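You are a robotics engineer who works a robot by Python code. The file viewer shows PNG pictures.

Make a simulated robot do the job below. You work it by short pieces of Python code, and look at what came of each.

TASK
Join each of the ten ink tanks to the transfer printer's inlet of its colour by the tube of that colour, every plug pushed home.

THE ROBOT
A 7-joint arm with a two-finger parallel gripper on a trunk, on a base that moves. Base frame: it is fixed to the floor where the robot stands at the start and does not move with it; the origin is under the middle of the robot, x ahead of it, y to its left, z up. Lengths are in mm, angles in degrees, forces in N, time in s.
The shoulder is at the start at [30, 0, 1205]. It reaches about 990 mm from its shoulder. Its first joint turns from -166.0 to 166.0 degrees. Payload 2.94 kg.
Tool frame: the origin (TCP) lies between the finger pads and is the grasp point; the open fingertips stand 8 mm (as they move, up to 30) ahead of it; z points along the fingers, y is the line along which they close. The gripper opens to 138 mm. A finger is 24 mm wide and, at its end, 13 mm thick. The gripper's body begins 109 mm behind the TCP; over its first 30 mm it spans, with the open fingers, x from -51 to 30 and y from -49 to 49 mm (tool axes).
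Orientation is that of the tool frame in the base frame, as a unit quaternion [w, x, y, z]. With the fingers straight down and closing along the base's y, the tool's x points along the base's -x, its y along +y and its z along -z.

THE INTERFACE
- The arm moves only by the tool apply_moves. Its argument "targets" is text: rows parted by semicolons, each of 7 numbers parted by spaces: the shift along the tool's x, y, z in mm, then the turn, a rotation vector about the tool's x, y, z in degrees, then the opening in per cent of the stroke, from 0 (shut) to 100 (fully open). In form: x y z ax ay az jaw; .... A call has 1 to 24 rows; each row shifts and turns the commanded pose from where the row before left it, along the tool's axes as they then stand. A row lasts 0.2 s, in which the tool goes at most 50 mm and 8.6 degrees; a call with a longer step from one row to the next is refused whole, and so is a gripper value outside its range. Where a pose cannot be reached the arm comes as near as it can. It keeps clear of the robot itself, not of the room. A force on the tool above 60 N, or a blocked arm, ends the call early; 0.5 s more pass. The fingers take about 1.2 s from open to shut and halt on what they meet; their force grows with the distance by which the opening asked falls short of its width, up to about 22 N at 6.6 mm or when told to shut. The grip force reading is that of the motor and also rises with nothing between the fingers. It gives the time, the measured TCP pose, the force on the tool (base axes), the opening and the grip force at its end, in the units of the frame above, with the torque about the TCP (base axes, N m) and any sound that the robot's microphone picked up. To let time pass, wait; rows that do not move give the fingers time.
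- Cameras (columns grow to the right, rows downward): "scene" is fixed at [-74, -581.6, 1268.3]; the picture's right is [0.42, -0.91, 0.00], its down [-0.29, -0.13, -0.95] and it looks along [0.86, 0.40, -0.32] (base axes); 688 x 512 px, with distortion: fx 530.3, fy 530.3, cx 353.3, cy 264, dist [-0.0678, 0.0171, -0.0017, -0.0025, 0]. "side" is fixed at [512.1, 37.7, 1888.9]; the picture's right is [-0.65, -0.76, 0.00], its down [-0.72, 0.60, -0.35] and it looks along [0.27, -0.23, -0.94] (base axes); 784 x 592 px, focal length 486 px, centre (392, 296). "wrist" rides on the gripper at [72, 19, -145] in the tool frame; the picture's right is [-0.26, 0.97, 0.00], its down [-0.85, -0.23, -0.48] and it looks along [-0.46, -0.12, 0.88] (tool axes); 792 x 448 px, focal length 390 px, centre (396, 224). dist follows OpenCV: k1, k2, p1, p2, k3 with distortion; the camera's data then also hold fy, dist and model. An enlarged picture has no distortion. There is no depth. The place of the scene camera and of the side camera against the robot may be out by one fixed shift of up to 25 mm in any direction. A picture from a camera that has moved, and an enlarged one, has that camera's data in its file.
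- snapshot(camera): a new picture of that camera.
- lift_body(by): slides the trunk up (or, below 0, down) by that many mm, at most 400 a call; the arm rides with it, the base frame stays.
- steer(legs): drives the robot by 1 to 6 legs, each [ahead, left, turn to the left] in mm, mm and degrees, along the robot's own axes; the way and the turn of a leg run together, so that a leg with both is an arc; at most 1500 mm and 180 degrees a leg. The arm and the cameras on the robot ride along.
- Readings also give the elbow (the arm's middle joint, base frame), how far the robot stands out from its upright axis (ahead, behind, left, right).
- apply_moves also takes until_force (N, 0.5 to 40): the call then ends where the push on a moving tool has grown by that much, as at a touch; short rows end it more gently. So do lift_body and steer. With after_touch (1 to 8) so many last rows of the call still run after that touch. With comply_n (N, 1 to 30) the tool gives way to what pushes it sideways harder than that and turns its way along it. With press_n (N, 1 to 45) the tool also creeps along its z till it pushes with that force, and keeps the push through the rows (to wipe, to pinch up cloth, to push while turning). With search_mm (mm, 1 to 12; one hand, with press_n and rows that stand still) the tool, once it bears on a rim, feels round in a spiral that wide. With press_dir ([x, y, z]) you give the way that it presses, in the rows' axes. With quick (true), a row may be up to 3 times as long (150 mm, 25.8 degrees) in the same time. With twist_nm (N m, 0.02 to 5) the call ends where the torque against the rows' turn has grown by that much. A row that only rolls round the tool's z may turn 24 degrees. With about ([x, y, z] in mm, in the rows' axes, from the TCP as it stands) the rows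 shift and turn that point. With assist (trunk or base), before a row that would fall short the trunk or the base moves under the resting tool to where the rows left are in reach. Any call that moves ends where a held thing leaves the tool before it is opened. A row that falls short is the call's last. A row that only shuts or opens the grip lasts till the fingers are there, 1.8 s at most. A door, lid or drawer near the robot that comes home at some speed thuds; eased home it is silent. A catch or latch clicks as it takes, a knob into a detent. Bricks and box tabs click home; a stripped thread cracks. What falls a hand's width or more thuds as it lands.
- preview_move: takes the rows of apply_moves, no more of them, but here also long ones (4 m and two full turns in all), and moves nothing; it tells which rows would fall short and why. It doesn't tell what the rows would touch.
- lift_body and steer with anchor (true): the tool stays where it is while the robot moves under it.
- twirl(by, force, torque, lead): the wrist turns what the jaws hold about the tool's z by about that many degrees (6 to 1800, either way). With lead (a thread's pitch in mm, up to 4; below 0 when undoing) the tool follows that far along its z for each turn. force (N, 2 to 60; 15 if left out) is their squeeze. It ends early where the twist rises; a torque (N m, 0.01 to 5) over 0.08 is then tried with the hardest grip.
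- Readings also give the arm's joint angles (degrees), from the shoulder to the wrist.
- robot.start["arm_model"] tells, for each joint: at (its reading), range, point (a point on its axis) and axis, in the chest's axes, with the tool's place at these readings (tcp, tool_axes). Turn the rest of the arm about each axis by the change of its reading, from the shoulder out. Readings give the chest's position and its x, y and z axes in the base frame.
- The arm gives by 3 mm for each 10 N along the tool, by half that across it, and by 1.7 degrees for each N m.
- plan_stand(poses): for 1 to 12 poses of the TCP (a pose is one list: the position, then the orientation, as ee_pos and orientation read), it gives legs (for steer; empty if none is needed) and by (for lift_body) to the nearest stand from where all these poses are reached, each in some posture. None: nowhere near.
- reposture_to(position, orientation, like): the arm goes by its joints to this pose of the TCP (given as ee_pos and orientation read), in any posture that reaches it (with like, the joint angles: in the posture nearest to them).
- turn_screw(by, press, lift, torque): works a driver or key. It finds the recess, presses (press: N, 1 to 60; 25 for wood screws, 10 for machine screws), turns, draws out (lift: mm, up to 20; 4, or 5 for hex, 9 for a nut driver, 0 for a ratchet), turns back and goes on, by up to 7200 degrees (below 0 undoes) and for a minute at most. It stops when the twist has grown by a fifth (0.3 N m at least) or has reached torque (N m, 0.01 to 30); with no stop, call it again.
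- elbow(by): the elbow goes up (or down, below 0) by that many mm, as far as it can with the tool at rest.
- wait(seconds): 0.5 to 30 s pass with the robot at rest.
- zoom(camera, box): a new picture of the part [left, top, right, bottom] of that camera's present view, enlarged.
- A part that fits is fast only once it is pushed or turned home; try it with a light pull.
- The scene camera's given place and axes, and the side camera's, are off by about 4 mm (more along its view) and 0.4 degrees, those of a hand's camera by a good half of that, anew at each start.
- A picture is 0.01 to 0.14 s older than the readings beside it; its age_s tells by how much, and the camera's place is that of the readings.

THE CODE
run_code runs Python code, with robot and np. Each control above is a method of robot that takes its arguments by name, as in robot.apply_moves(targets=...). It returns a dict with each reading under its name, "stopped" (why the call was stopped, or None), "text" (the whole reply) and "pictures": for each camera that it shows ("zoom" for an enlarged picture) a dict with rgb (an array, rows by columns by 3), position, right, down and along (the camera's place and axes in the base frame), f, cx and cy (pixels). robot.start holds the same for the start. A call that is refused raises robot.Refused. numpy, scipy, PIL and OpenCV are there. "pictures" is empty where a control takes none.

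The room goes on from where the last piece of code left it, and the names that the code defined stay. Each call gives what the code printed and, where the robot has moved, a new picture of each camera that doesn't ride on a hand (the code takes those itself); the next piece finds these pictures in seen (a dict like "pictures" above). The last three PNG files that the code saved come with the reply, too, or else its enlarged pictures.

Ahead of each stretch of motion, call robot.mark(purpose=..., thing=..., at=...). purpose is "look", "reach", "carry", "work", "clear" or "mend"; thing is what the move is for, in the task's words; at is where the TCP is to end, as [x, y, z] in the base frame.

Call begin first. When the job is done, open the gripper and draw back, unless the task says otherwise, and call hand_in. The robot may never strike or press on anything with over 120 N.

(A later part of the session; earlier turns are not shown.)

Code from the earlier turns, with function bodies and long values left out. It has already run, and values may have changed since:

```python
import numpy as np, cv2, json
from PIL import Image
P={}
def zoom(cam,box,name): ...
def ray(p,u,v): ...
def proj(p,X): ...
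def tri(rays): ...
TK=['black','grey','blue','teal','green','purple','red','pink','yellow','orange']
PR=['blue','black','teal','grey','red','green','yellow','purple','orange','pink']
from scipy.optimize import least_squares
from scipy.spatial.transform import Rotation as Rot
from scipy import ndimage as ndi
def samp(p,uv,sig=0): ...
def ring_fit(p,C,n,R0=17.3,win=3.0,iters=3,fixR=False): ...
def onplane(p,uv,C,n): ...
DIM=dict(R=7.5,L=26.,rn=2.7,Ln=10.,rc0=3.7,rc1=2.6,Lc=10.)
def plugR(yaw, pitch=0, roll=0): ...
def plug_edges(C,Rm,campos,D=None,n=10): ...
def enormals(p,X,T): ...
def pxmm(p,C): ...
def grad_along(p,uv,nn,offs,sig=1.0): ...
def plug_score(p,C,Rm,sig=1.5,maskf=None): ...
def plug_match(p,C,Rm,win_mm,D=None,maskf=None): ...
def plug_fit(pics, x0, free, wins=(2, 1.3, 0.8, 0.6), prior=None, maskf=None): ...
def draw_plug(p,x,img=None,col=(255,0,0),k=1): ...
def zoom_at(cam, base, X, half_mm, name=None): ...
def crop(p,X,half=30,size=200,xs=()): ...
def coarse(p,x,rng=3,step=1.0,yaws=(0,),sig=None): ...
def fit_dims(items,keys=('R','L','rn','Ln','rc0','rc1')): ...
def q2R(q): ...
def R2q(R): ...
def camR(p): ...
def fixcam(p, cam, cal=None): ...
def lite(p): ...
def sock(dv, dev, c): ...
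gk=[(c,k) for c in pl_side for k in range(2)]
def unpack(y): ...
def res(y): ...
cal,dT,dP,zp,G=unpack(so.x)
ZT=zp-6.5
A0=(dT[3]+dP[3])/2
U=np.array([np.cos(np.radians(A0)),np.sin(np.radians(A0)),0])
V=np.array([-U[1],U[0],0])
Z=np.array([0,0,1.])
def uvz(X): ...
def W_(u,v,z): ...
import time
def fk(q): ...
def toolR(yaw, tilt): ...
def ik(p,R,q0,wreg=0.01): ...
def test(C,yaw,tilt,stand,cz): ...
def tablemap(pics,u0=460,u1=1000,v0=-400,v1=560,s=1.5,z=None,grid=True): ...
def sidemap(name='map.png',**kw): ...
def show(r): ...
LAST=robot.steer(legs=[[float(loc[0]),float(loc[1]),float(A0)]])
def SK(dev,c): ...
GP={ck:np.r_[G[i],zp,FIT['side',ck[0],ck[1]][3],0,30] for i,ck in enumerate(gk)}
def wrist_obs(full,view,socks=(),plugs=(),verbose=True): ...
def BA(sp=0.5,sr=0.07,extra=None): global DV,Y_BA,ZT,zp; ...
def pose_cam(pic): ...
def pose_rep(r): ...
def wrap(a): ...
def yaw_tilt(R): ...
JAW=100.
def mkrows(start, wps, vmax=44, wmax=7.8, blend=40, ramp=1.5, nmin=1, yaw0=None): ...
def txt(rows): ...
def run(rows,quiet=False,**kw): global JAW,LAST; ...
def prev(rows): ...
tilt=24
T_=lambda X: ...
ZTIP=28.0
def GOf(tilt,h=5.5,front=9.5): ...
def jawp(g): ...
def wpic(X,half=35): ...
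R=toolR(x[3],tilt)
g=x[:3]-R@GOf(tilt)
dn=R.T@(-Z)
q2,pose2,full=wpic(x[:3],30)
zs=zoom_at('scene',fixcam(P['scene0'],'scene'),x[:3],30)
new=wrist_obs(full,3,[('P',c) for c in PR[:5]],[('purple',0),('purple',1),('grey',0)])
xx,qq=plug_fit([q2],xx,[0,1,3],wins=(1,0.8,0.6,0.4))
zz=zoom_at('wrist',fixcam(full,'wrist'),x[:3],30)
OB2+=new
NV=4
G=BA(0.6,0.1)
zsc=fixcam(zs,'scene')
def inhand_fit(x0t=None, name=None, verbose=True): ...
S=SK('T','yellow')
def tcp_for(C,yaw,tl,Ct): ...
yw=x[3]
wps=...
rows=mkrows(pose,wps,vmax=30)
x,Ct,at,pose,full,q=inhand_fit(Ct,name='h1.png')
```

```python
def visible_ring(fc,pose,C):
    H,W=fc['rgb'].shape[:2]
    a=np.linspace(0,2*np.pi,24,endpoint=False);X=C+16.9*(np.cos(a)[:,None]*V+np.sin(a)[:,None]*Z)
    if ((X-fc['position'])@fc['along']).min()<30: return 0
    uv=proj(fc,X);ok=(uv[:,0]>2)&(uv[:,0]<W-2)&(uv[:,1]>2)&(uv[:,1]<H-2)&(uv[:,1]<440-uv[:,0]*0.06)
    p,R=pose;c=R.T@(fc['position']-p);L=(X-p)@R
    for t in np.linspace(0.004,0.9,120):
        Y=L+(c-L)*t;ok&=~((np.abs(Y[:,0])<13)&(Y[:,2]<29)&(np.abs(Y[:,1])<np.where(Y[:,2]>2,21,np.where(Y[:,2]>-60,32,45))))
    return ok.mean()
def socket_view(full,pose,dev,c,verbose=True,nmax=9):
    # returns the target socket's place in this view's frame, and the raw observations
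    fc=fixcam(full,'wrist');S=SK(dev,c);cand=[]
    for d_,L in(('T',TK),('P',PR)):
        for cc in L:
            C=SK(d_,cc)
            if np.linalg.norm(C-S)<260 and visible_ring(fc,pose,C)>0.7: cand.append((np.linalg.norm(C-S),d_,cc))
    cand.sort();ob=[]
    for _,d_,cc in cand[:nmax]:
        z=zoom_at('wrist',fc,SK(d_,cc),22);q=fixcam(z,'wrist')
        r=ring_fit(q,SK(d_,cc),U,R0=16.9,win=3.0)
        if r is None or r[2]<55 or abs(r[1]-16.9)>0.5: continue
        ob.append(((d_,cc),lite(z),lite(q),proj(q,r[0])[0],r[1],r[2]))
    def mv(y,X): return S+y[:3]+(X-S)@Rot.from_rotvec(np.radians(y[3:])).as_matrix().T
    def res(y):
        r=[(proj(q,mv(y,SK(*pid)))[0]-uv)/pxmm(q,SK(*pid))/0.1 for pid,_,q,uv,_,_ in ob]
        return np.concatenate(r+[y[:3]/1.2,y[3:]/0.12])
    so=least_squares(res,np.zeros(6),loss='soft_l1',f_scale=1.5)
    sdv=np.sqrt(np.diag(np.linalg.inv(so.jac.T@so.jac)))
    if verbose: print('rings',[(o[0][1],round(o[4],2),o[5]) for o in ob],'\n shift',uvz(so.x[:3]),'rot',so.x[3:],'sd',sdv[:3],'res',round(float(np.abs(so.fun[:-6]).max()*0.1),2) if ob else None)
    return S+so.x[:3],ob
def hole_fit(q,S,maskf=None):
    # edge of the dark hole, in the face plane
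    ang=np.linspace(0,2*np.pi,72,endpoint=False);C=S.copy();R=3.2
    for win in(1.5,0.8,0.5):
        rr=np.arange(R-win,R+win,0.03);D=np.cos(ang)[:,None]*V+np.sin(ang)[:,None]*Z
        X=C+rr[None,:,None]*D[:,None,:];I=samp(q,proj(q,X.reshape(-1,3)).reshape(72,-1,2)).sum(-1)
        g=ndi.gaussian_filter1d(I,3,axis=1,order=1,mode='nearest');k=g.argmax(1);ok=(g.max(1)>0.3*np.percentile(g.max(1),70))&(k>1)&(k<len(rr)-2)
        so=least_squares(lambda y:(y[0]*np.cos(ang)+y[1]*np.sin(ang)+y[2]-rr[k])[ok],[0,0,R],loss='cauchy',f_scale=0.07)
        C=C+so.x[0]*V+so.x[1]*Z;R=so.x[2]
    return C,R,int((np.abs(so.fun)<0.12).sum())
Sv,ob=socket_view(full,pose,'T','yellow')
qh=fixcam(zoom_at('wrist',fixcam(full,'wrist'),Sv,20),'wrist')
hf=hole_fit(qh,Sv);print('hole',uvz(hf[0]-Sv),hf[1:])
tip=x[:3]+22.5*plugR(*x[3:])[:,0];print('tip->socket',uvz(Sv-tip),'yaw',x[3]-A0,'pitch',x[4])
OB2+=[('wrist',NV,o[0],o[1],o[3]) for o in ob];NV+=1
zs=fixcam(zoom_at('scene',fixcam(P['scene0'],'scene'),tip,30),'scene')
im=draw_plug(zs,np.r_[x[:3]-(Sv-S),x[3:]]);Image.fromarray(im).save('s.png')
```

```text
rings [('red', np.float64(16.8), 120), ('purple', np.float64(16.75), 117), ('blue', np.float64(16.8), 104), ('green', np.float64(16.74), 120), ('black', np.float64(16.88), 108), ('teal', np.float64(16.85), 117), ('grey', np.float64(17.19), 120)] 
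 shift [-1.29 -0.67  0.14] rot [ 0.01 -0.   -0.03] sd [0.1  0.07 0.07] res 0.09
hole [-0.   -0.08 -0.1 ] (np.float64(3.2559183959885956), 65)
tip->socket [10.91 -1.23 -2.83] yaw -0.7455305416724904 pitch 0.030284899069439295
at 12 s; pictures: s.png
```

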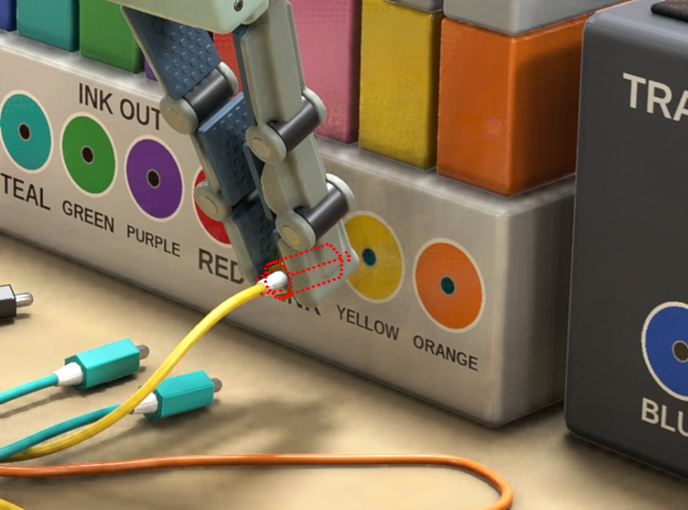

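```python
def align_pose(x,pose,Sv,gap):
    # tool pose that puts the plug's axis on the socket's, nipple tip 'gap' before the face
    p,R=pose;a=plugR(*x[3:])[:,0];tip=x[:3]+22.5*a
    w_=np.cross(a,U);dR=Rot.from_rotvec(w_/np.linalg.norm(w_)*np.arcsin(np.linalg.norm(w_))).as_matrix()
    return Sv-gap*U+dR@(p-tip),dR@R
def rel_rows(pose,targets,jaw):
    p,R=pose;rows=[]
    for pn,Rn in targets:
        rows.append(np.r_[R.T@(pn-p),np.degrees(Rot.from_matrix(R.T@Rn).as_rotvec()),jaw]);p,R=pn,Rn
    return rows
robot.mark(purpose='work',thing='push the yellow plug into the yellow tank outlet',at=align_pose(x,pose,Sv,-9.5)[0].round().tolist())
tg=[align_pose(x,pose,Sv,g) for g in(7,4,1,-2,-5,-7.5,-9.5,-11,-12.5)]
p_home=align_pose(x,pose,Sv,-9.5)[0]
run(rel_rows(pose,tg,0),until_force=14)
print(LAST['text'])
x,Ct,at,pose,full,q=inhand_fit(Ct,name='h1.png')
Sv,ob=socket_view(full,pose,'T','yellow');tip=x[:3]+22.5*plugR(*x[3:])[:,0];print('tip->socket',uvz(Sv-tip),'tcp-home',uvz(pose[0]-p_home))
zs=fixcam(zoom_at('scene',fixcam(P['scene0'],'scene'),tip,30),'scene');Image.fromarray(zs['rgb']).save('s.png')
```

```text
t 14.6 stop None uvz [907.31 176.72 871.6 ] F(uvz) [-12.39  -0.09   1.  ] gap 15.5 22.1 q [-9.0, 62.0, -2.0, 72.0, -4.0, 23.0, 11.0]
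  >> joints allow a turn about the tool's z of: [200.0, -220.0]
clock: 14.6
ee_pos: [906.7, -179.8, 871.6]
orientation: [0.195, 0.181, 0.963, -0.037]
wrist_force: [-11.5, 4.6, 1.0]
torque: [0.08, 0.31, 0.0]
finger_gap: 15.5
finger_force: 22.1
joint angles: [-9.1, 62.1, -1.8, 72.5, -3.8, 22.7, 10.7]
elbow: [546.1, -69.0, 1340.9]
joints allow a turn about the tool's z of: [200.0, -220.0]
trunk travel left (down, up): [-425.0, 29.0]
robot x, y, heading: [195.5, 18.8, -22.5]
stands out: [759.0, 283.0, 283.0, 283.0]
chest position: [192.1, 19.4, 1205.1]
chest axes: [[0.9248, -0.3804, 0.0011], [0.3804, 0.9248, 0.0], [-0.001, 0.0004, 1.0]]
in hand [-1.23  0.57 24.69] yaw -0.01 pitch 5.2 roll 29.6 q 0.62
rings [('red', np.float64(16.78), 120), ('purple', np.float64(16.73), 120), ('blue', np.float64(16.75), 98), ('green', np.float64(16.73), 120), ('black', np.float64(16.84), 112), ('teal', np.float64(16.8), 117), ('grey', np.float64(17.14), 84)] 
 shift [-0.71 -1.14  1.58] rot [ 0.06 -0.02  0.01] sd [0.09 0.07 0.06] res 0.11
tip->socket [-3.26 -0.09 -1.33] tcp-home [-4.97 -0.78  0.17]
at 15 s; pictures: scene, side, h1.png, s.png
```

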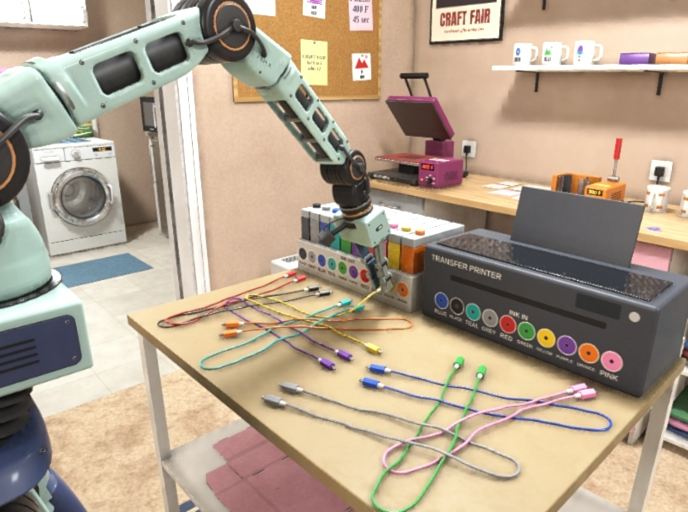

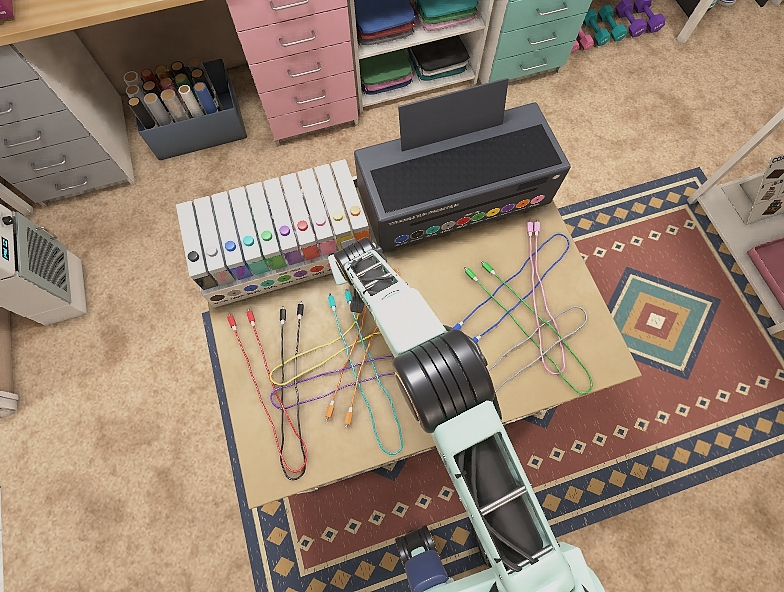

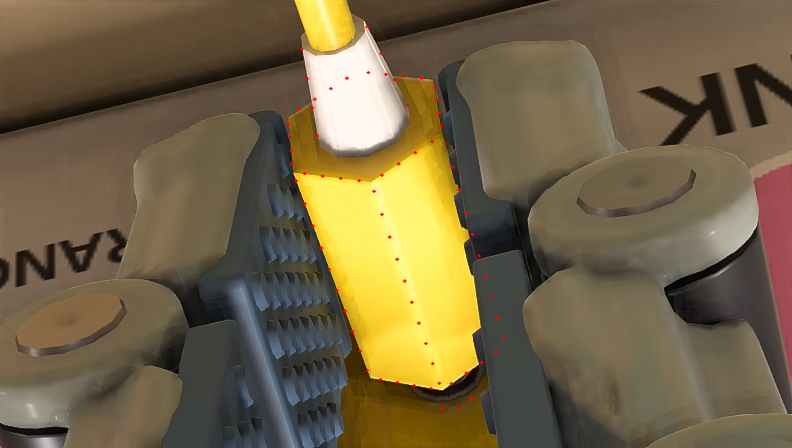

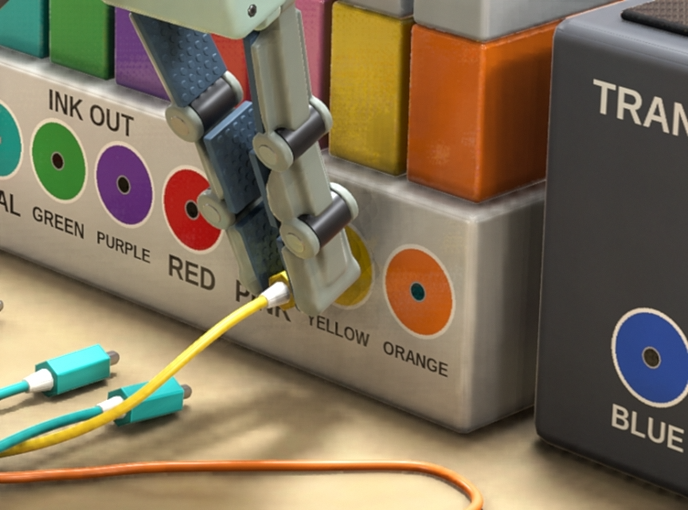

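```python
def wrow(d,jaw=None,R=None):
    R=pose_rep(LAST)[1] if R is None else R
    return np.r_[R.T@np.array(d),0,0,0,JAW if jaw is None else jaw]
def state(dev,c,name=None,verbose=False):
    global x,Ct,at,pose,full,q,Sv,ob
    x,Ct,at,pose,full,q=inhand_fit(Ct,name=name)
    Sv,ob=socket_view(full,pose,dev,c,verbose=verbose,nmax=6);a=plugR(*x[3:])[:,0];tip=x[:3]+22.5*a
    print('  tip-socket',uvz(tip-Sv),'centre-socket',uvz(x[:3]-Sv),'yaw',round(x[3]-A0,1),'pitch',round(x[4],1),'tilt',round(yaw_tilt(pose[1])[1],1),'nrings',len(ob))
    return uvz(tip-Sv)
run([wrow(1.5*Z+0.5*U),wrow(1.5*U),wrow(1.5*U),wrow(1.0*U)],until_force=8)
state('T','yellow','h1.png')
```

```text
t 15.6 stop None uvz [911.29 175.43 872.1 ] F(uvz) [-12.61  -0.08   0.3 ] gap 15.5 22.1 q [-9.0, 63.0, -2.0, 71.0, -4.0, 24.0, 11.0]
  >> joints allow a turn about the tool's z of: [200.0, -220.0]
in hand [-0.9   0.61 24.25] yaw 0.09 pitch 5.99 roll 29.6 q 0.53
  tip-socket [5.95 0.24 1.68] centre-socket [-16.42  -0.12  -0.67] yaw 0.9 pitch 6.0 tilt 23.0 nrings 6
at 16 s; pictures: scene, side, h1.png
```

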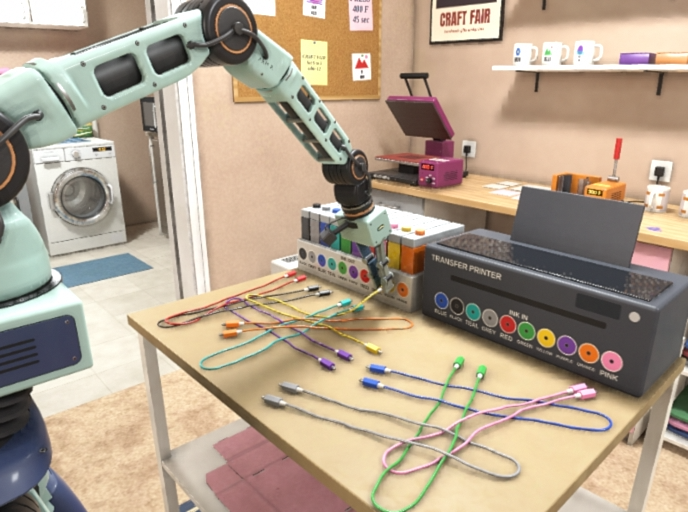

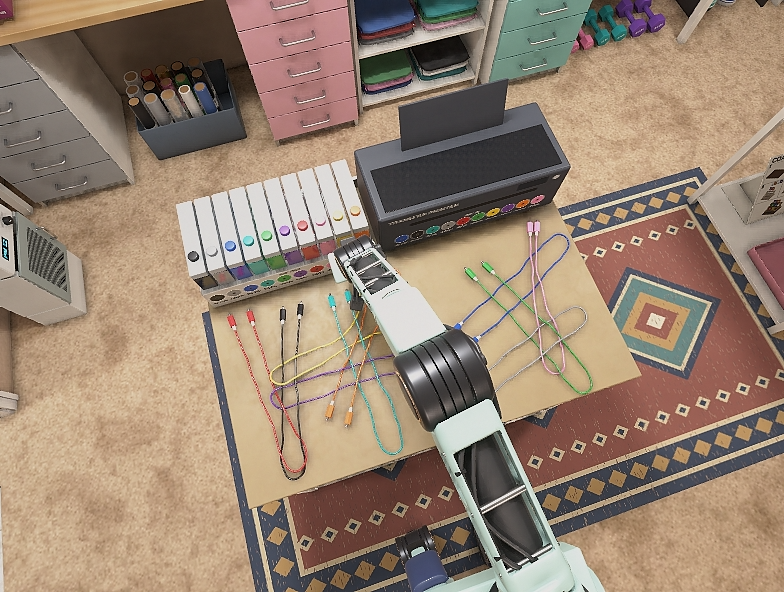

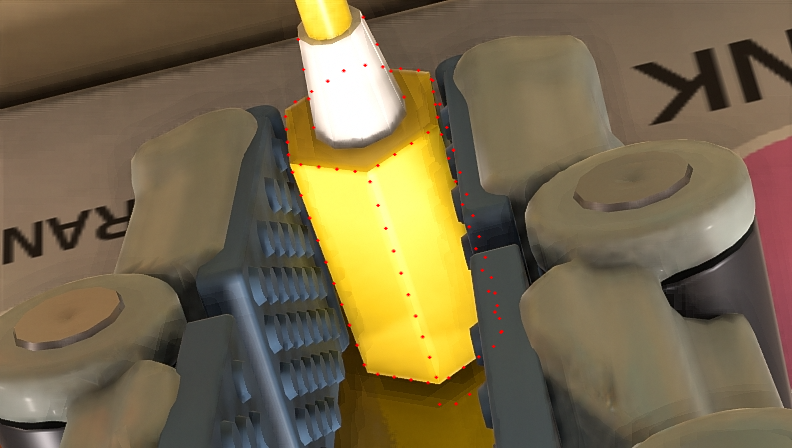

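```python
run([wrow(0.8*Z+1.5*U)]+[wrow(1.5*U)]*6,until_force=8)
print(LAST['torque'])
state('T','yellow','h1.png')
```

```text
t 17.7 stop stopped in row 7: the force on the tool changed by as much as was asked; the commanded pose now lies on the row's line, as far along as the tool got uvz [916.94 176.66 872.8 ] F(uvz) [-3.92  0.34  3.  ] gap 15.5 22.0 q [-9.0, 64.0, -1.0, 69.0, -4.0, 26.0, 10.0]
  >> joints allow a turn about the tool's z of: [200.0, -220.0] | heard: snap | stopped in row 7: the force on the tool changed by as much as was asked; the commanded pose now lies on the row's line, as far along as the tool got
[0.05, 0.09, -0.06]
in hand [ 2.32  0.58 22.75] yaw 0.19 pitch 4.47 roll 29.5 q 0.73
  tip-socket [7.83 0.26 1.56] centre-socket [-14.6   -0.07  -0.19] yaw 0.8 pitch 4.5 tilt 22.2 nrings 6
at 18 s; pictures: scene, side, h1.png
```

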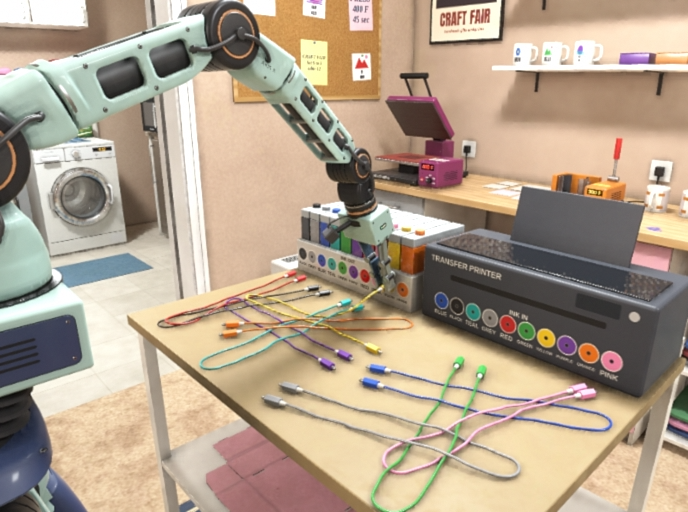

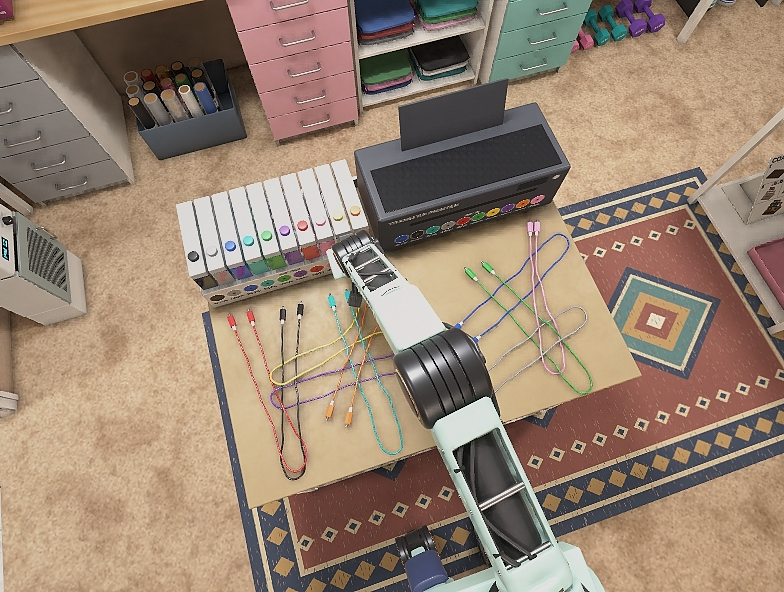

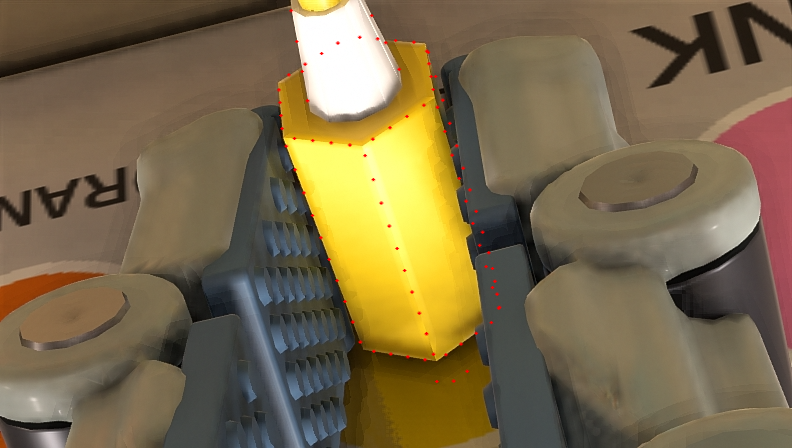

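```python
robot.mark(purpose='work',thing='light pull on the yellow plug to check it holds',at=(pose[0]-2*U).round().tolist())
run([wrow(-2*U+0.3*Z),wrow(-2*U),wrow(-1.5*U),wrow(0*U),wrow(0*U)])
state('T','yellow','h1.png')
```

```text
t 18.7 stop None uvz [916.54 176.6  872.5 ] F(uvz) [ 8.3   0.58 -0.9 ] gap 15.5 21.6 q [-9.0, 63.0, -2.0, 70.0, -4.0, 24.0, 11.0]
  >> mean force: [7.31, -2.71, -0.48] | joints allow a turn about the tool's z of: [200.0, -220.0]
in hand [ 2.96  0.53 23.2 ] yaw -0.25 pitch 1.89 roll 30.0 q 0.59
  tip-socket [ 7.34  0.03 -0.38] centre-socket [-15.15  -0.16  -1.12] yaw 0.5 pitch 1.9 tilt 23.0 nrings 6
at 19 s; pictures: scene, side, h1.png
```

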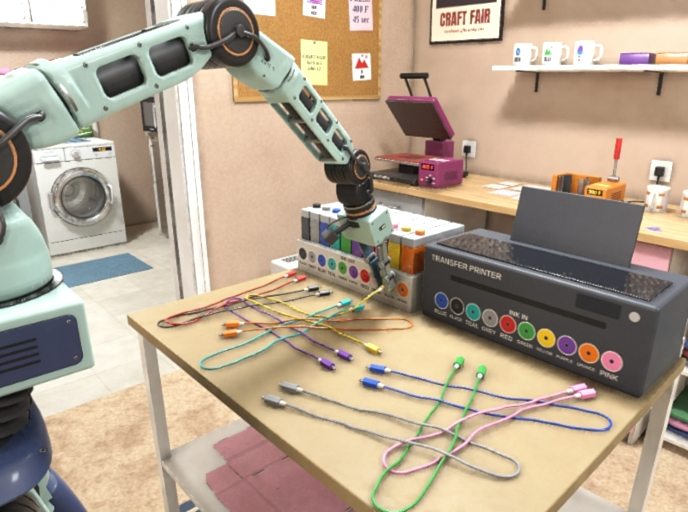

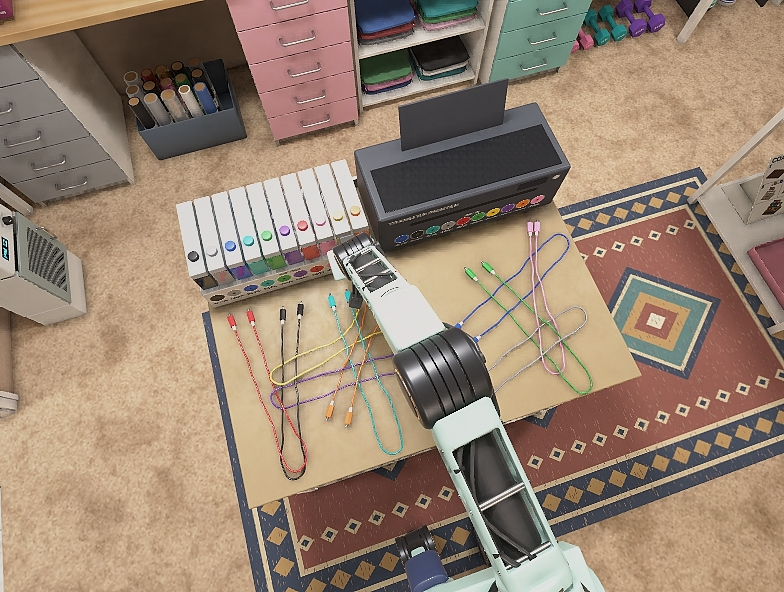

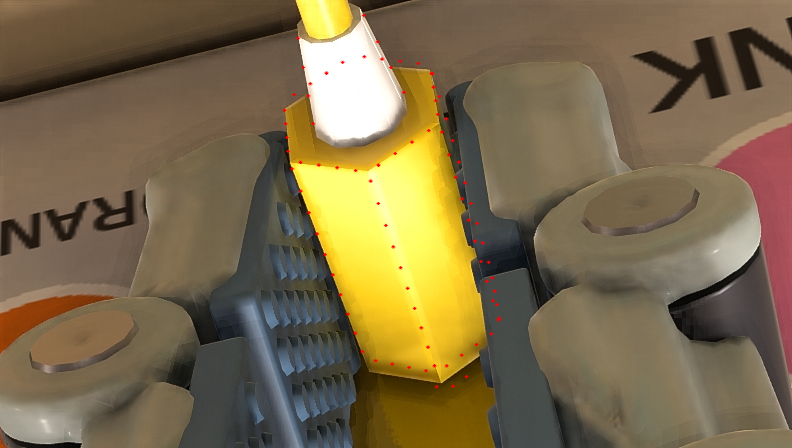

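```python
DIM.update(R=7.48,L=26.0,Ln=9.5)
def finger_mask(pose,half=5.9):
    p,R=pose
    def mf(pp,X):
        c=R.T@(pp['position']-p);L=(X-p)@R;t=np.linspace(0.004,0.6,150)[:,None,None]
        Y=L[None]+(c-L)[None]*t
        return ~((np.abs(Y[...,0])<12.6)&(Y[...,2]<28.3)&(np.abs(Y[...,1])>half)&(np.abs(Y[...,1])<half+np.where(Y[...,2]>2,14,25))).any(0)
    return mf
def multi_fit(q,x0,mf,free,prior,starts):
    best=None
    for dx in starts:
        xx=x0+dx
        xx,qq=plug_fit([q],xx,free,wins=(1.2,0.8,0.5,0.3),prior=prior,maskf=mf)
        m=plug_match(q,xx[:3],plugR(*xx[3:]),0.3,maskf=mf)
        r=((proj(q,xx[:3]+m['l']@plugR(*xx[3:]).T)-m['tgt'])*m['nn']).sum(1)/pxmm(q,xx[:3])
        sc=float((np.exp(-(r/0.15)**2)*m['ok']*np.where(m['tags']=='end',1.5,1)).mean())
        if best is None or sc>best[1]: best=(xx,sc)
    return best
def fit_in(q,pose,C,yw,pitch=0):
    x=np.r_[C,yw,pitch,30.];x1=coarse(q,x,5,0.5);d=plugR(yw)[:,0]
    st=[np.r_[a*d,0,b,0] for a in(-1.2,0,1.2) for b in(-3,0,3)]
    return multi_fit(q,x1,finger_mask(pose),[0,1,2,3,4,5],[1.5,1.5,1.5,1,3,3],st)
def inhand_fit(x0t=None,name=None,verbose=True):
    full=robot.snapshot(camera='wrist')['pictures']['wrist'];p,R=pose_cam(full)
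    yw,tl=yaw_tilt(R);C=p+R@(GOf(tl) if x0t is None else x0t)
    q=fixcam(zoom_at('wrist',fixcam(full,'wrist'),C,20),'wrist')
    x,qq=fit_in(q,(p,R),C,yw)
    Ct=R.T@(x[:3]-p);at=R.T@plugR(*x[3:])[:,0]
    if verbose: print('in hand',Ct,'yaw',round(x[3]-yw,2),'pitch',round(x[4],2),'roll',round(x[5],1),'q',round(qq,2))
    if name: Image.fromarray(draw_plug(q,x)).save(name)
    return x,Ct,at,(p,R),full,q
state('T','yellow','h1.png')
def grasp_pose(xp,tl,h=5.0,front=8.5):
    R=toolR(xp[3],tl);return xp[:3]-R@GOf(tl,h,front)
def leave_and_reach(thing,xp,tl,via=(),hover=38,gap=23,nxt=None):
    # open, draw back and up from the socket, then on to above the next plug
    p,R=pose_rep(LAST);y0,t0=yaw_tilt(R)
    robot.mark(purpose='clear',thing=thing,at=(p-22*U+30*Z).round().tolist())
    run([np.r_[0,0,0,0,0,0,jawp(23)]],quiet=True)
    p,R=pose_rep(LAST)
    g=grasp_pose(xp,tl);yw=A0+wrap(xp[3]-A0)
    wps=[(p-10*U+16*Z,y0,t0,jawp(23)),(p-35*U+42*Z,y0,t0,jawp(23))]+list(via)+[(g+(hover+22)*Z,yw,tl,jawp(gap)),(g+hover*Z,yw,tl,jawp(gap))]
    rows=mkrows((p,R),wps,blend=30);pv=prev(rows)
    if pv!='every row is in reach': print(pv)
    robot.mark(purpose='reach',thing=nxt,at=g.round().tolist())
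    return run(rows)
```

```text
in hand [ 2.08  0.51 23.33] yaw 0.15 pitch 5.4 roll 29.4 q 0.83
  tip-socket [8.11 0.19 1.21] centre-socket [-14.28  -0.16  -0.91] yaw 0.9 pitch 5.4 tilt 23.0 nrings 6
at 19 s; pictures: h1.png
```

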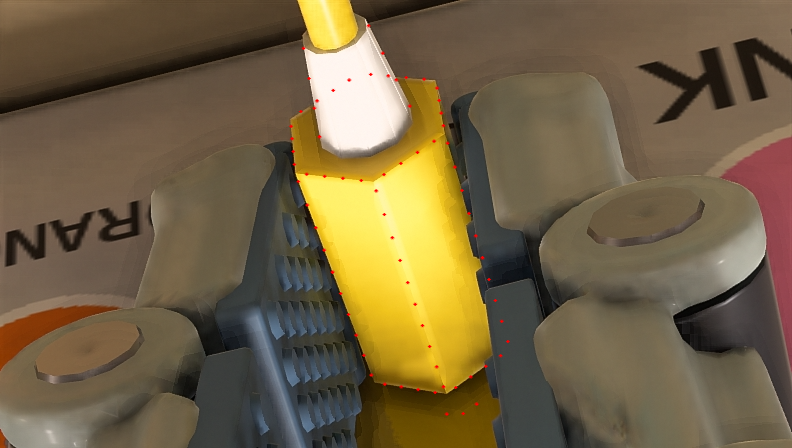

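```python
tilt=20
leave_and_reach('yellow tube plug',GP['black',0],tilt,via=[(W_(835,260,925),A0-8,22,jawp(23))],nxt='black tube plug')
def table_fit(xp,name=None,rng=6,yaws=(-6,-3,0,3,6),verbose=True,freez=True):
    q,pose,full=wpic(xp[:3],28)
    mf=finger_mask(pose,LAST['finger_gap']/2)
    x=coarse(q,xp,rng,0.5,yaws);d=plugR(x[3])[:,0]
    x,qq=multi_fit(q,x,mf,[0,1,2,3,4,5],[3,3,1,3,1,4],[np.r_[a*d,0,0,0] for a in(-1.5,0,1.5)])
    if verbose: print('plug at',uvz(x[:3]),'moved',uvz(x[:3]-xp[:3]),'yaw',round(wrap(x[3]-A0),1),'pitch',round(x[4],1),'roll',round(x[5],1),'q',round(qq,2))
    if name:
        a=draw_plug(q,x);Image.fromarray(np.hstack([full['rgb'],a[:,172:620]])).save(name)
    return x,pose,full,qq
xp,pose,full,qq=table_fit(GP['black',0],'w.png')
Sv,ob=socket_view(full,pose,'T','green');print('view shift',uvz(Sv-SK('T','green')))
OB2+=[('wrist',NV,o[0],o[1],o[3]) for o in ob];NV+=1
def seated(dev,c,cam='scene'):
    S=SK(dev,c);z=fixcam(zoom_at(cam,fixcam(P[cam+'0'],cam),S-12*U,25),cam)
    x0=np.r_[S-14*U,A0,0,30]
    x,qq=multi_fit(z,x0,None,[0,1,2,3,4,5],[1,0.5,0.5,2,3,5],[np.r_[a*U,0,b,0] for a in(-1,0,1) for b in(-3,0,3)])
    print(dev,c,cam,'centre-socket',uvz(x[:3]-S),'yaw',round(x[3]-A0,1),'pitch',round(x[4],1),'roll',round(x[5],1),'q',round(qq,2))
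    return crop(z,S-12*U,30,400),crop(z,S-12*U,30,400,[x])
Image.fromarray(np.hstack(seated('T','yellow'))).save('s.png')
```

```text
t 21.7 stop None uvz [856.23 365.85 869.2 ] F(uvz) [-0.82  0.42  0.4 ] gap 22.7 0.0 q [-36.0, 68.0, -16.0, 61.0, 2.0, 38.0, 45.0]
  >> joints allow a turn about the tool's z of: [150.0, -250.0]
plug at [869.16 362.6  807.78] moved [-1.11  0.49 -0.23] yaw -15.3 pitch -0.7 roll 30.2 q 0.95
rings [('grey', np.float64(16.74), 120), ('black', np.float64(16.73), 120), ('orange', np.float64(16.66), 97)] 
 shift [-1.1   0.24 -0.18] rot [ 0.06 -0.02 -0.  ] sd [0.21 0.07 0.14] res 0.03
view shift [-1.1   0.24 -0.18]
T yellow scene centre-socket [-14.69  -1.05  -0.67] yaw 0.6 pitch 4.9 roll 30.2 q 0.69
at 22 s; pictures: scene, side, w.png, s.png
```

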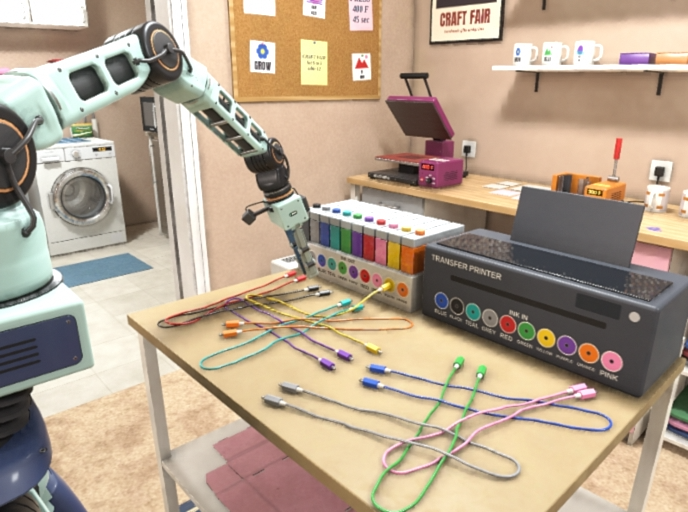

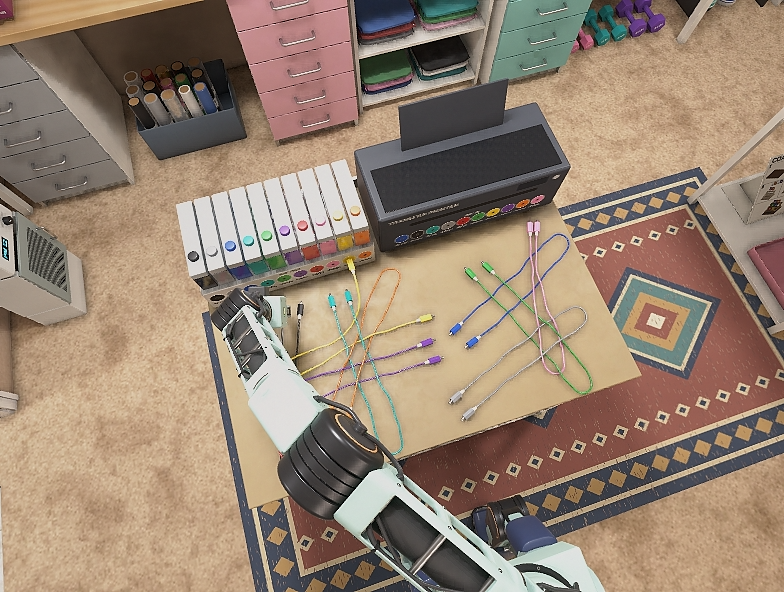

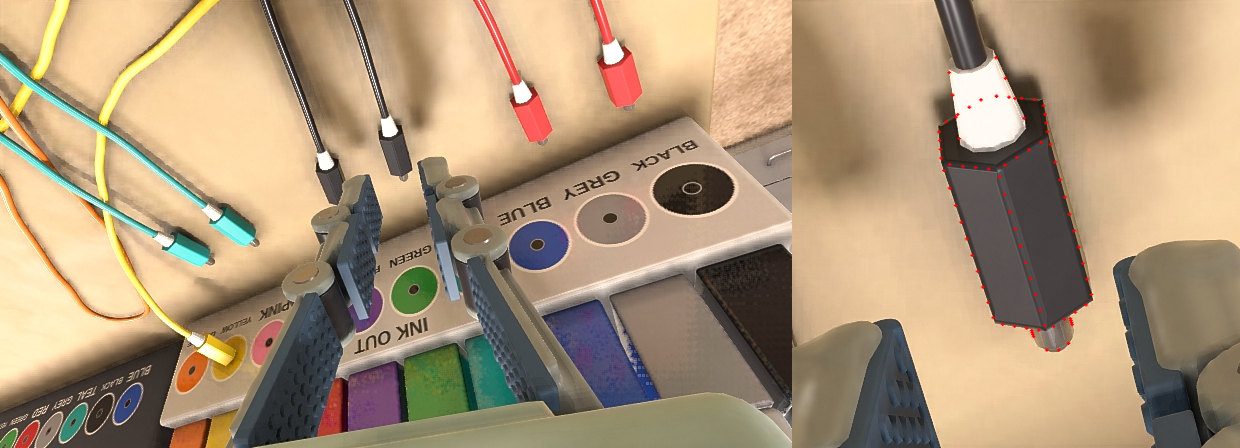

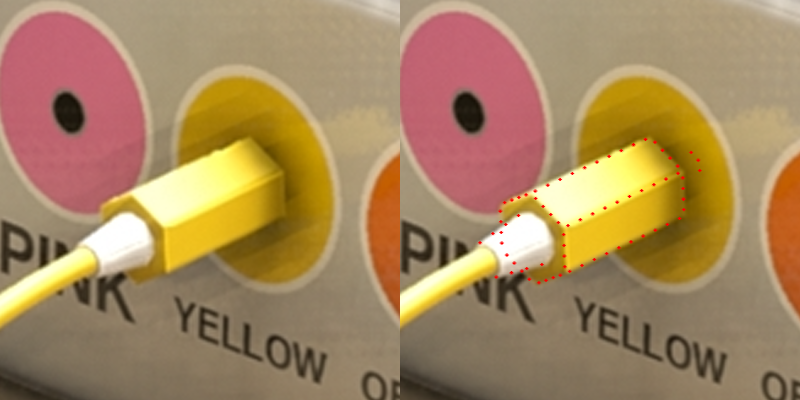

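```python
def pick(xp,pose,tl,h=6.2,front=7.0,gap=23,name=None,side=0.0):
    global x,Ct,at
    xq=xp.copy();yw=A0+wrap(xp[3]-A0);y0=yaw_tilt(pose[1])[0];yw=y0+wrap(yw-y0)
    g=grasp_pose(xq,tl,h,front)+toolR(yw,tl)[:,1]*(side-0.4)
    rows=mkrows(pose,[(g+17*Z,yw,tl,jawp(gap)),(g,yw,tl,jawp(gap))],vmax=16,ramp=2)
    run(rows+[np.r_[np.zeros(6),jawp(gap)]],quiet=True)
    f=uvz(LAST['wrist_force']);print('down F',f)
    if LAST['stopped'] or f[2]>5: print('NOT CLOSED');return False
    run([np.zeros(7)])
    x,Ct,at,po,full,q=inhand_fit(GOf(tl,h,front),name=name)
    t=np.radians(tl);print('  h',round((12-Ct[0])*np.sin(t)+(28-Ct[2])*np.cos(t),1),'front',round((12+Ct[0])*np.cos(t)+(28-Ct[2])*np.sin(t),1))
    return 13.5<LAST['finger_gap']<17
def carry(dev,c,tl,via,vmax=36,stand=9,yaw0=None):
    # via: (u,v,z of the plug, yaw relative to the sockets)
    S=SK(dev,c);nm='%s tube plug to the %s'%(c,c+' ink tank outlet' if dev=='T' else "printer's "+c+' inlet')
    robot.mark(purpose='carry',thing=nm,at=tcp_for(S-14*U,A0,tl,Ct).round().tolist())
    wps=[(tcp_for(W_(*v[:3]),A0+v[3],tl,Ct),A0+v[3],tl,0) for v in via]+[(tcp_for(S-(22.5+stand)*U,A0,tl,Ct),A0,tl,0)]
    rows=mkrows(pose_rep(LAST),wps,vmax=vmax,ramp=2,yaw0=yaw0);pv=prev(rows)
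    if pv!='every row is in reach': print(pv);return False
    run(rows,quiet=True);show(LAST)
    return not LAST['stopped']
ok=pick(xp,pose,tilt,name='h0.png')
if ok:
    carry('P','black',tilt,[(868,358,850,-14),(858,290,885,-14),(870,100,885,-8),(905,12,866,0)])
    state('P','black','h1.png',verbose=True);Image.fromarray(full['rgb']).save('w.png')
```

```text
down F [-0.13 -0.48  2.9 ]
t 24.0 stop None uvz [852.81 365.75 832.  ] F(uvz) [-0.22 -0.52  2.9 ] gap 15.3 21.2 q [-36.0, 72.0, -17.0, 60.0, 2.0, 35.0, 47.0]
  >> mean force: [0.14, -0.22, 2.03] | joints allow a turn about the tool's z of: [150.0, -250.0]
in hand [-5.02 -0.22 30.13] yaw -2.02 pitch -8.39 roll 30.1 q 0.35
  h 3.8 front 5.8
t 27.3 stop None uvz [908.53   3.28 875.3 ] F(uvz) [ 0.95  0.06 -0.7 ] gap 15.3 22.0 q [11.0, 63.0, 5.0, 68.0, -3.0, 29.0, -7.0]
  >> joints allow a turn about the tool's z of: [220.0, -200.0]
in hand [-5.68 -0.18 31.  ] yaw -1.54 pitch -6.96 roll 29.9 q 0.35
rings [('red', np.float64(16.98), 113), ('orange', np.float64(16.8), 120), ('green', np.float64(17.09), 109), ('yellow', np.float64(17.01), 115), ('purple', np.float64(16.97), 106)] 
 shift [-1.67  0.31  0.01] rot [ 0.1  -0.03  0.01] sd [0.1  0.09 0.08] res 0.05
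  tip-socket [-4.14 -0.28 -4.98] centre-socket [-26.47   0.28  -2.26] yaw -1.5 pitch -7.0 tilt 20.0 nrings 5
at 27 s; pictures: scene, side, h0.png, h1.png, w.png
```

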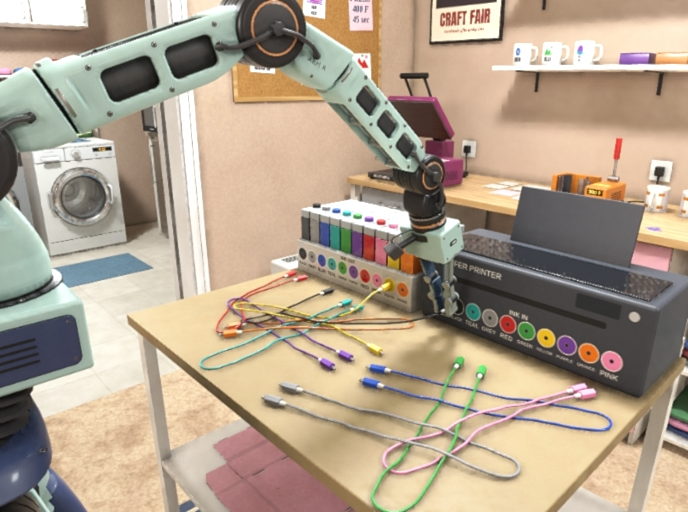

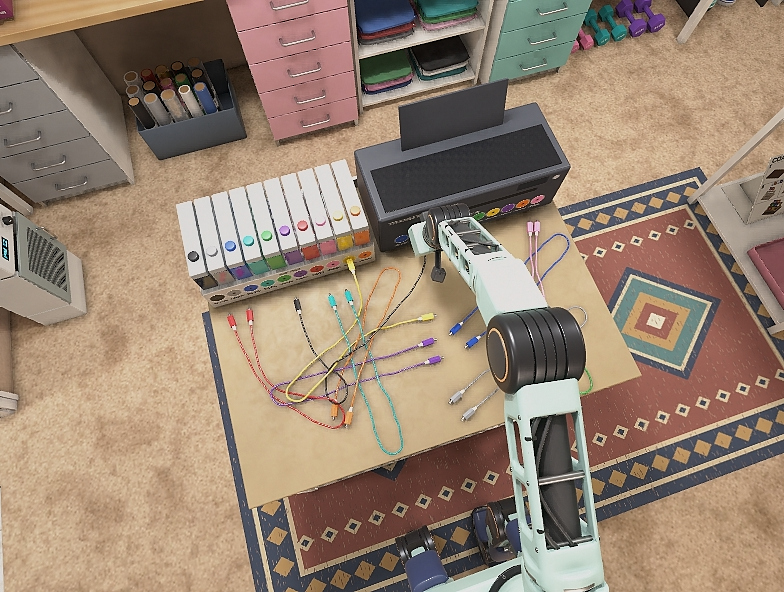

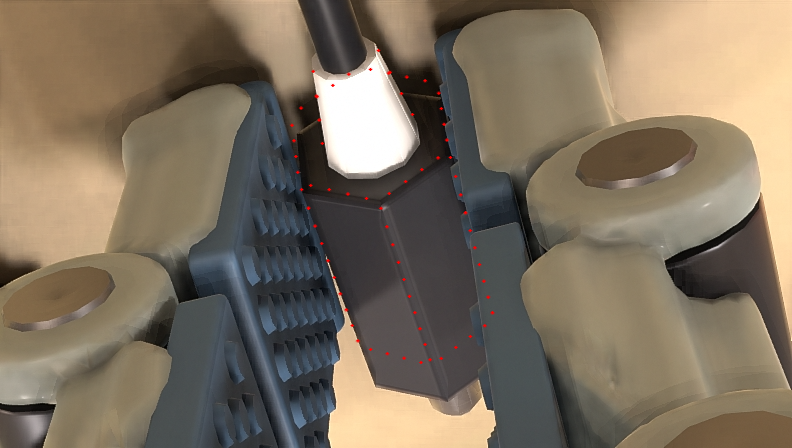

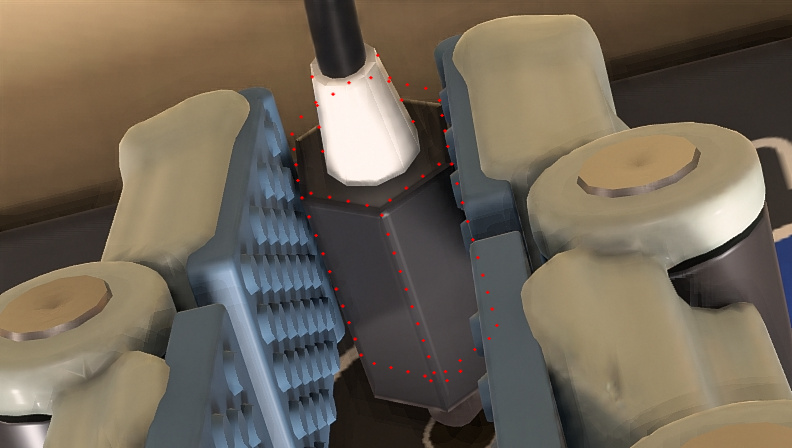

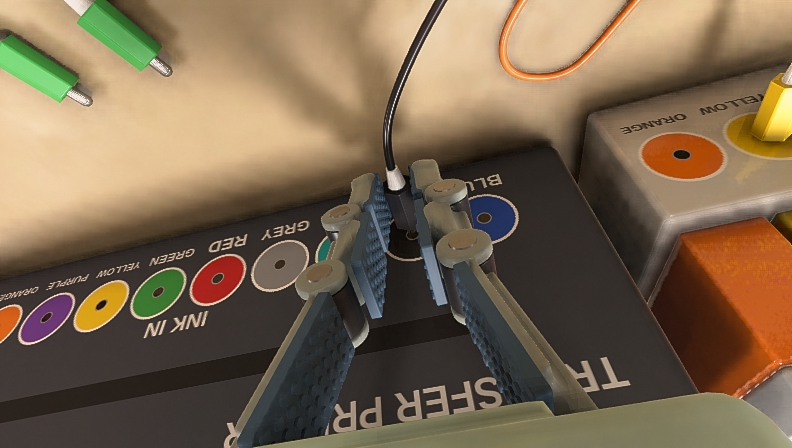

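```python
def boost(q):
    q=dict((k,v) for k,v in q.items() if not k.startswith('_f'))
    q['raw']=q['rgb'];im=q['rgb'].astype(np.float32)
    q['rgb']=np.clip(255*np.log1p(im/25)/np.log1p(255/25)*0.5+0.5*im,0,255).astype(np.float32)
    return q
def fit_score(q,xx,mf):
    m=plug_match(q,xx[:3],plugR(*xx[3:]),0.3,maskf=mf)
    r=((proj(q,xx[:3]+m['l']@plugR(*xx[3:]).T)-m['tgt'])*m['nn']).sum(1)/pxmm(q,xx[:3])
    vis=mf(q,xx[:3]+m['l']@plugR(*xx[3:]).T) if mf else np.ones(len(r),bool)
    w_=np.where(m['tags']=='end',1.5,1)*vis
    return float((np.exp(-(r/0.15)**2)*m['ok']*w_).sum()/w_.sum())
def plug_match(p,C,Rm,win_mm,D=None,maskf=None):
    l,t,tags=plug_edges(C,Rm,p['position'],D)
    X=C+l@Rm.T
    uv,nn=enormals(p,X,t@Rm.T)
    s=pxmm(p,C);w=max(2.0,win_mm*s)
    offs=np.arange(-w,w+0.01,0.25 if w<6 else 0.5)
    g=grad_along(p,uv,nn,offs,max(0.8,round(0.12*s,1)))
    gw=np.sqrt(g)*np.exp(-0.35*(offs/w)**2)[None]
    k=gw.argmax(1);gm=g[np.arange(len(k)),k]
    H,W=p['rgb'].shape[:2]
    ok=(k>0)&(k<len(offs)-1)&(gm>2.5)&(uv[:,0]>3)&(uv[:,0]<W-3)&(uv[:,1]>3)&(uv[:,1]<H-3)
    if maskf is not None: ok&=maskf(p,X)
    tgt=uv+offs[k][:,None]*nn
    return dict(l=l,tgt=tgt,nn=nn,ok=ok,w=np.clip(gm/12,0.4,1)*ok/s,tags=tags)
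def multi_fit(q,x0,mf,free,prior,starts):
    qb=boost(q);out=[]
    for dx in starts:
        xx,qq=plug_fit([qb],x0+dx,free,wins=(0.9,0.6,0.45,0.3),prior=prior,maskf=mf);out.append((fit_score(qb,xx,mf),xx))
    sc,xx=max(out,key=lambda o:o[0])
    xx,qq=plug_fit([qb],xx,free,wins=(0.4,0.3,0.3),prior=prior,maskf=mf)
    return xx,fit_score(qb,xx,mf)
def fit_in(q,pose,C,yw,pitch=0):
    p,R=pose;Cl=R.T@(C-p);Cl[1]=0.45;C=p+R@Cl
    x=np.r_[C,yw,pitch,30.];d=plugR(yw)[:,0]
    st=[np.r_[a*d,0,b,0] for a in np.arange(-4.5,4.6,1.0) for b in(-3,0,3)]
    return multi_fit(q,x,finger_mask(pose),[0,1,2,3,4,5],[1.5,1.5,1.5,1,3,3],st)
Ct=GOf(tilt,6.8,7.0)
t0=time.time();state('P','black','h1.png',verbose=True);print(time.time()-t0)
print(Ct,GOf(tilt,6.8,7.0))
```

```text
in hand [-6.76  0.27 28.01] yaw -0.31 pitch 1.96 roll 30.4 q 0.85
rings [('red', np.float64(16.98), 114), ('orange', np.float64(16.8), 120), ('green', np.float64(17.09), 109), ('yellow', np.float64(17.01), 116), ('purple', np.float64(16.97), 108)] 
 shift [-1.67  0.31  0.01] rot [ 0.1  -0.03  0.01] sd [0.1  0.09 0.08] res 0.05
  tip-socket [-3.99  0.66  1.7 ] centre-socket [-26.48   0.74   0.93] yaw -0.2 pitch 2.0 tilt 20.0 nrings 5
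7.351780414581299
[-6.76  0.27 28.01] [-4.94  0.   26.93]
at 27 s; pictures: h1.png
```

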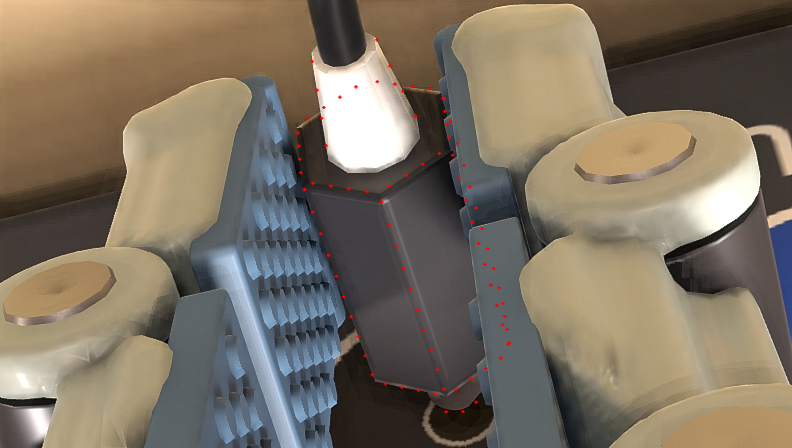

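```python
def line_up(gaps):
    return run(rel_rows(pose,[align_pose(x,pose,Sv,g) for g in gaps],0),quiet=True)
def push(depth=20.5,up=0.8,uf=19):
    a=plugR(*x[3:])[:,0];d0=(x[:3]+22.5*a-Sv)@U
    ds=list(np.arange(d0+2.5,depth-3,2.8))+[depth-2.4,depth-1,depth]
    tg=[]
    for d in ds:
        p,R=align_pose(x,pose,Sv,-d);tg.append((p+up*np.clip((d-2)/8,0,1)*Z,R))
    run(rel_rows(pose,tg,0),until_force=uf)
    return 'snap' in LAST['text']
robot.mark(purpose='work',thing="push the black plug into the printer's black inlet",at=align_pose(x,pose,Sv,-8.2)[0].round().tolist())
line_up([2.8,1.5]);show(LAST)
e=state('P','black')
if abs(e[1])<1.5 and abs(e[2])<1.5:
    sn=push();print('snap',sn,LAST['torque'])
    state('P','black','h1.png')
```

```text
t 28.3 stop None uvz [912.02   3.73 876.9 ] F(uvz) [-0.06  0.41  0.5 ] gap 15.3 22.4 q [11.0, 65.0, 5.0, 64.0, -3.0, 33.0, -7.0]
  >> joints allow a turn about the tool's z of: [210.0, -190.0]
in hand [-6.78  0.26 28.02] yaw -0.32 pitch 0.02 roll 30.3 q 0.84
  tip-socket [-1.69  0.6  -0.08] centre-socket [-24.19   0.56  -0.08] yaw 0.1 pitch 0.0 tilt 18.0 nrings 6
t 30.4 stop None uvz [926.36   3.01 875.3 ] F(uvz) [-15.56  -0.53  -0.5 ] gap 15.3 21.9 q [10.0, 69.0, 5.0, 56.0, -3.0, 39.0, -7.0]
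  >> joints allow a turn about the tool's z of: [200.0, -190.0] | heard: snap
snap True [0.16, 0.37, 0.01]
in hand [-5.18  0.21 27.52] yaw -0.23 pitch 1.77 roll 30.5 q 0.79
  tip-socket [10.45  0.08 -0.52] centre-socket [-12.04   0.03  -1.22] yaw 0.1 pitch 1.8 tilt 16.7 nrings 6
at 30 s; pictures: scene, side, h1.png
```

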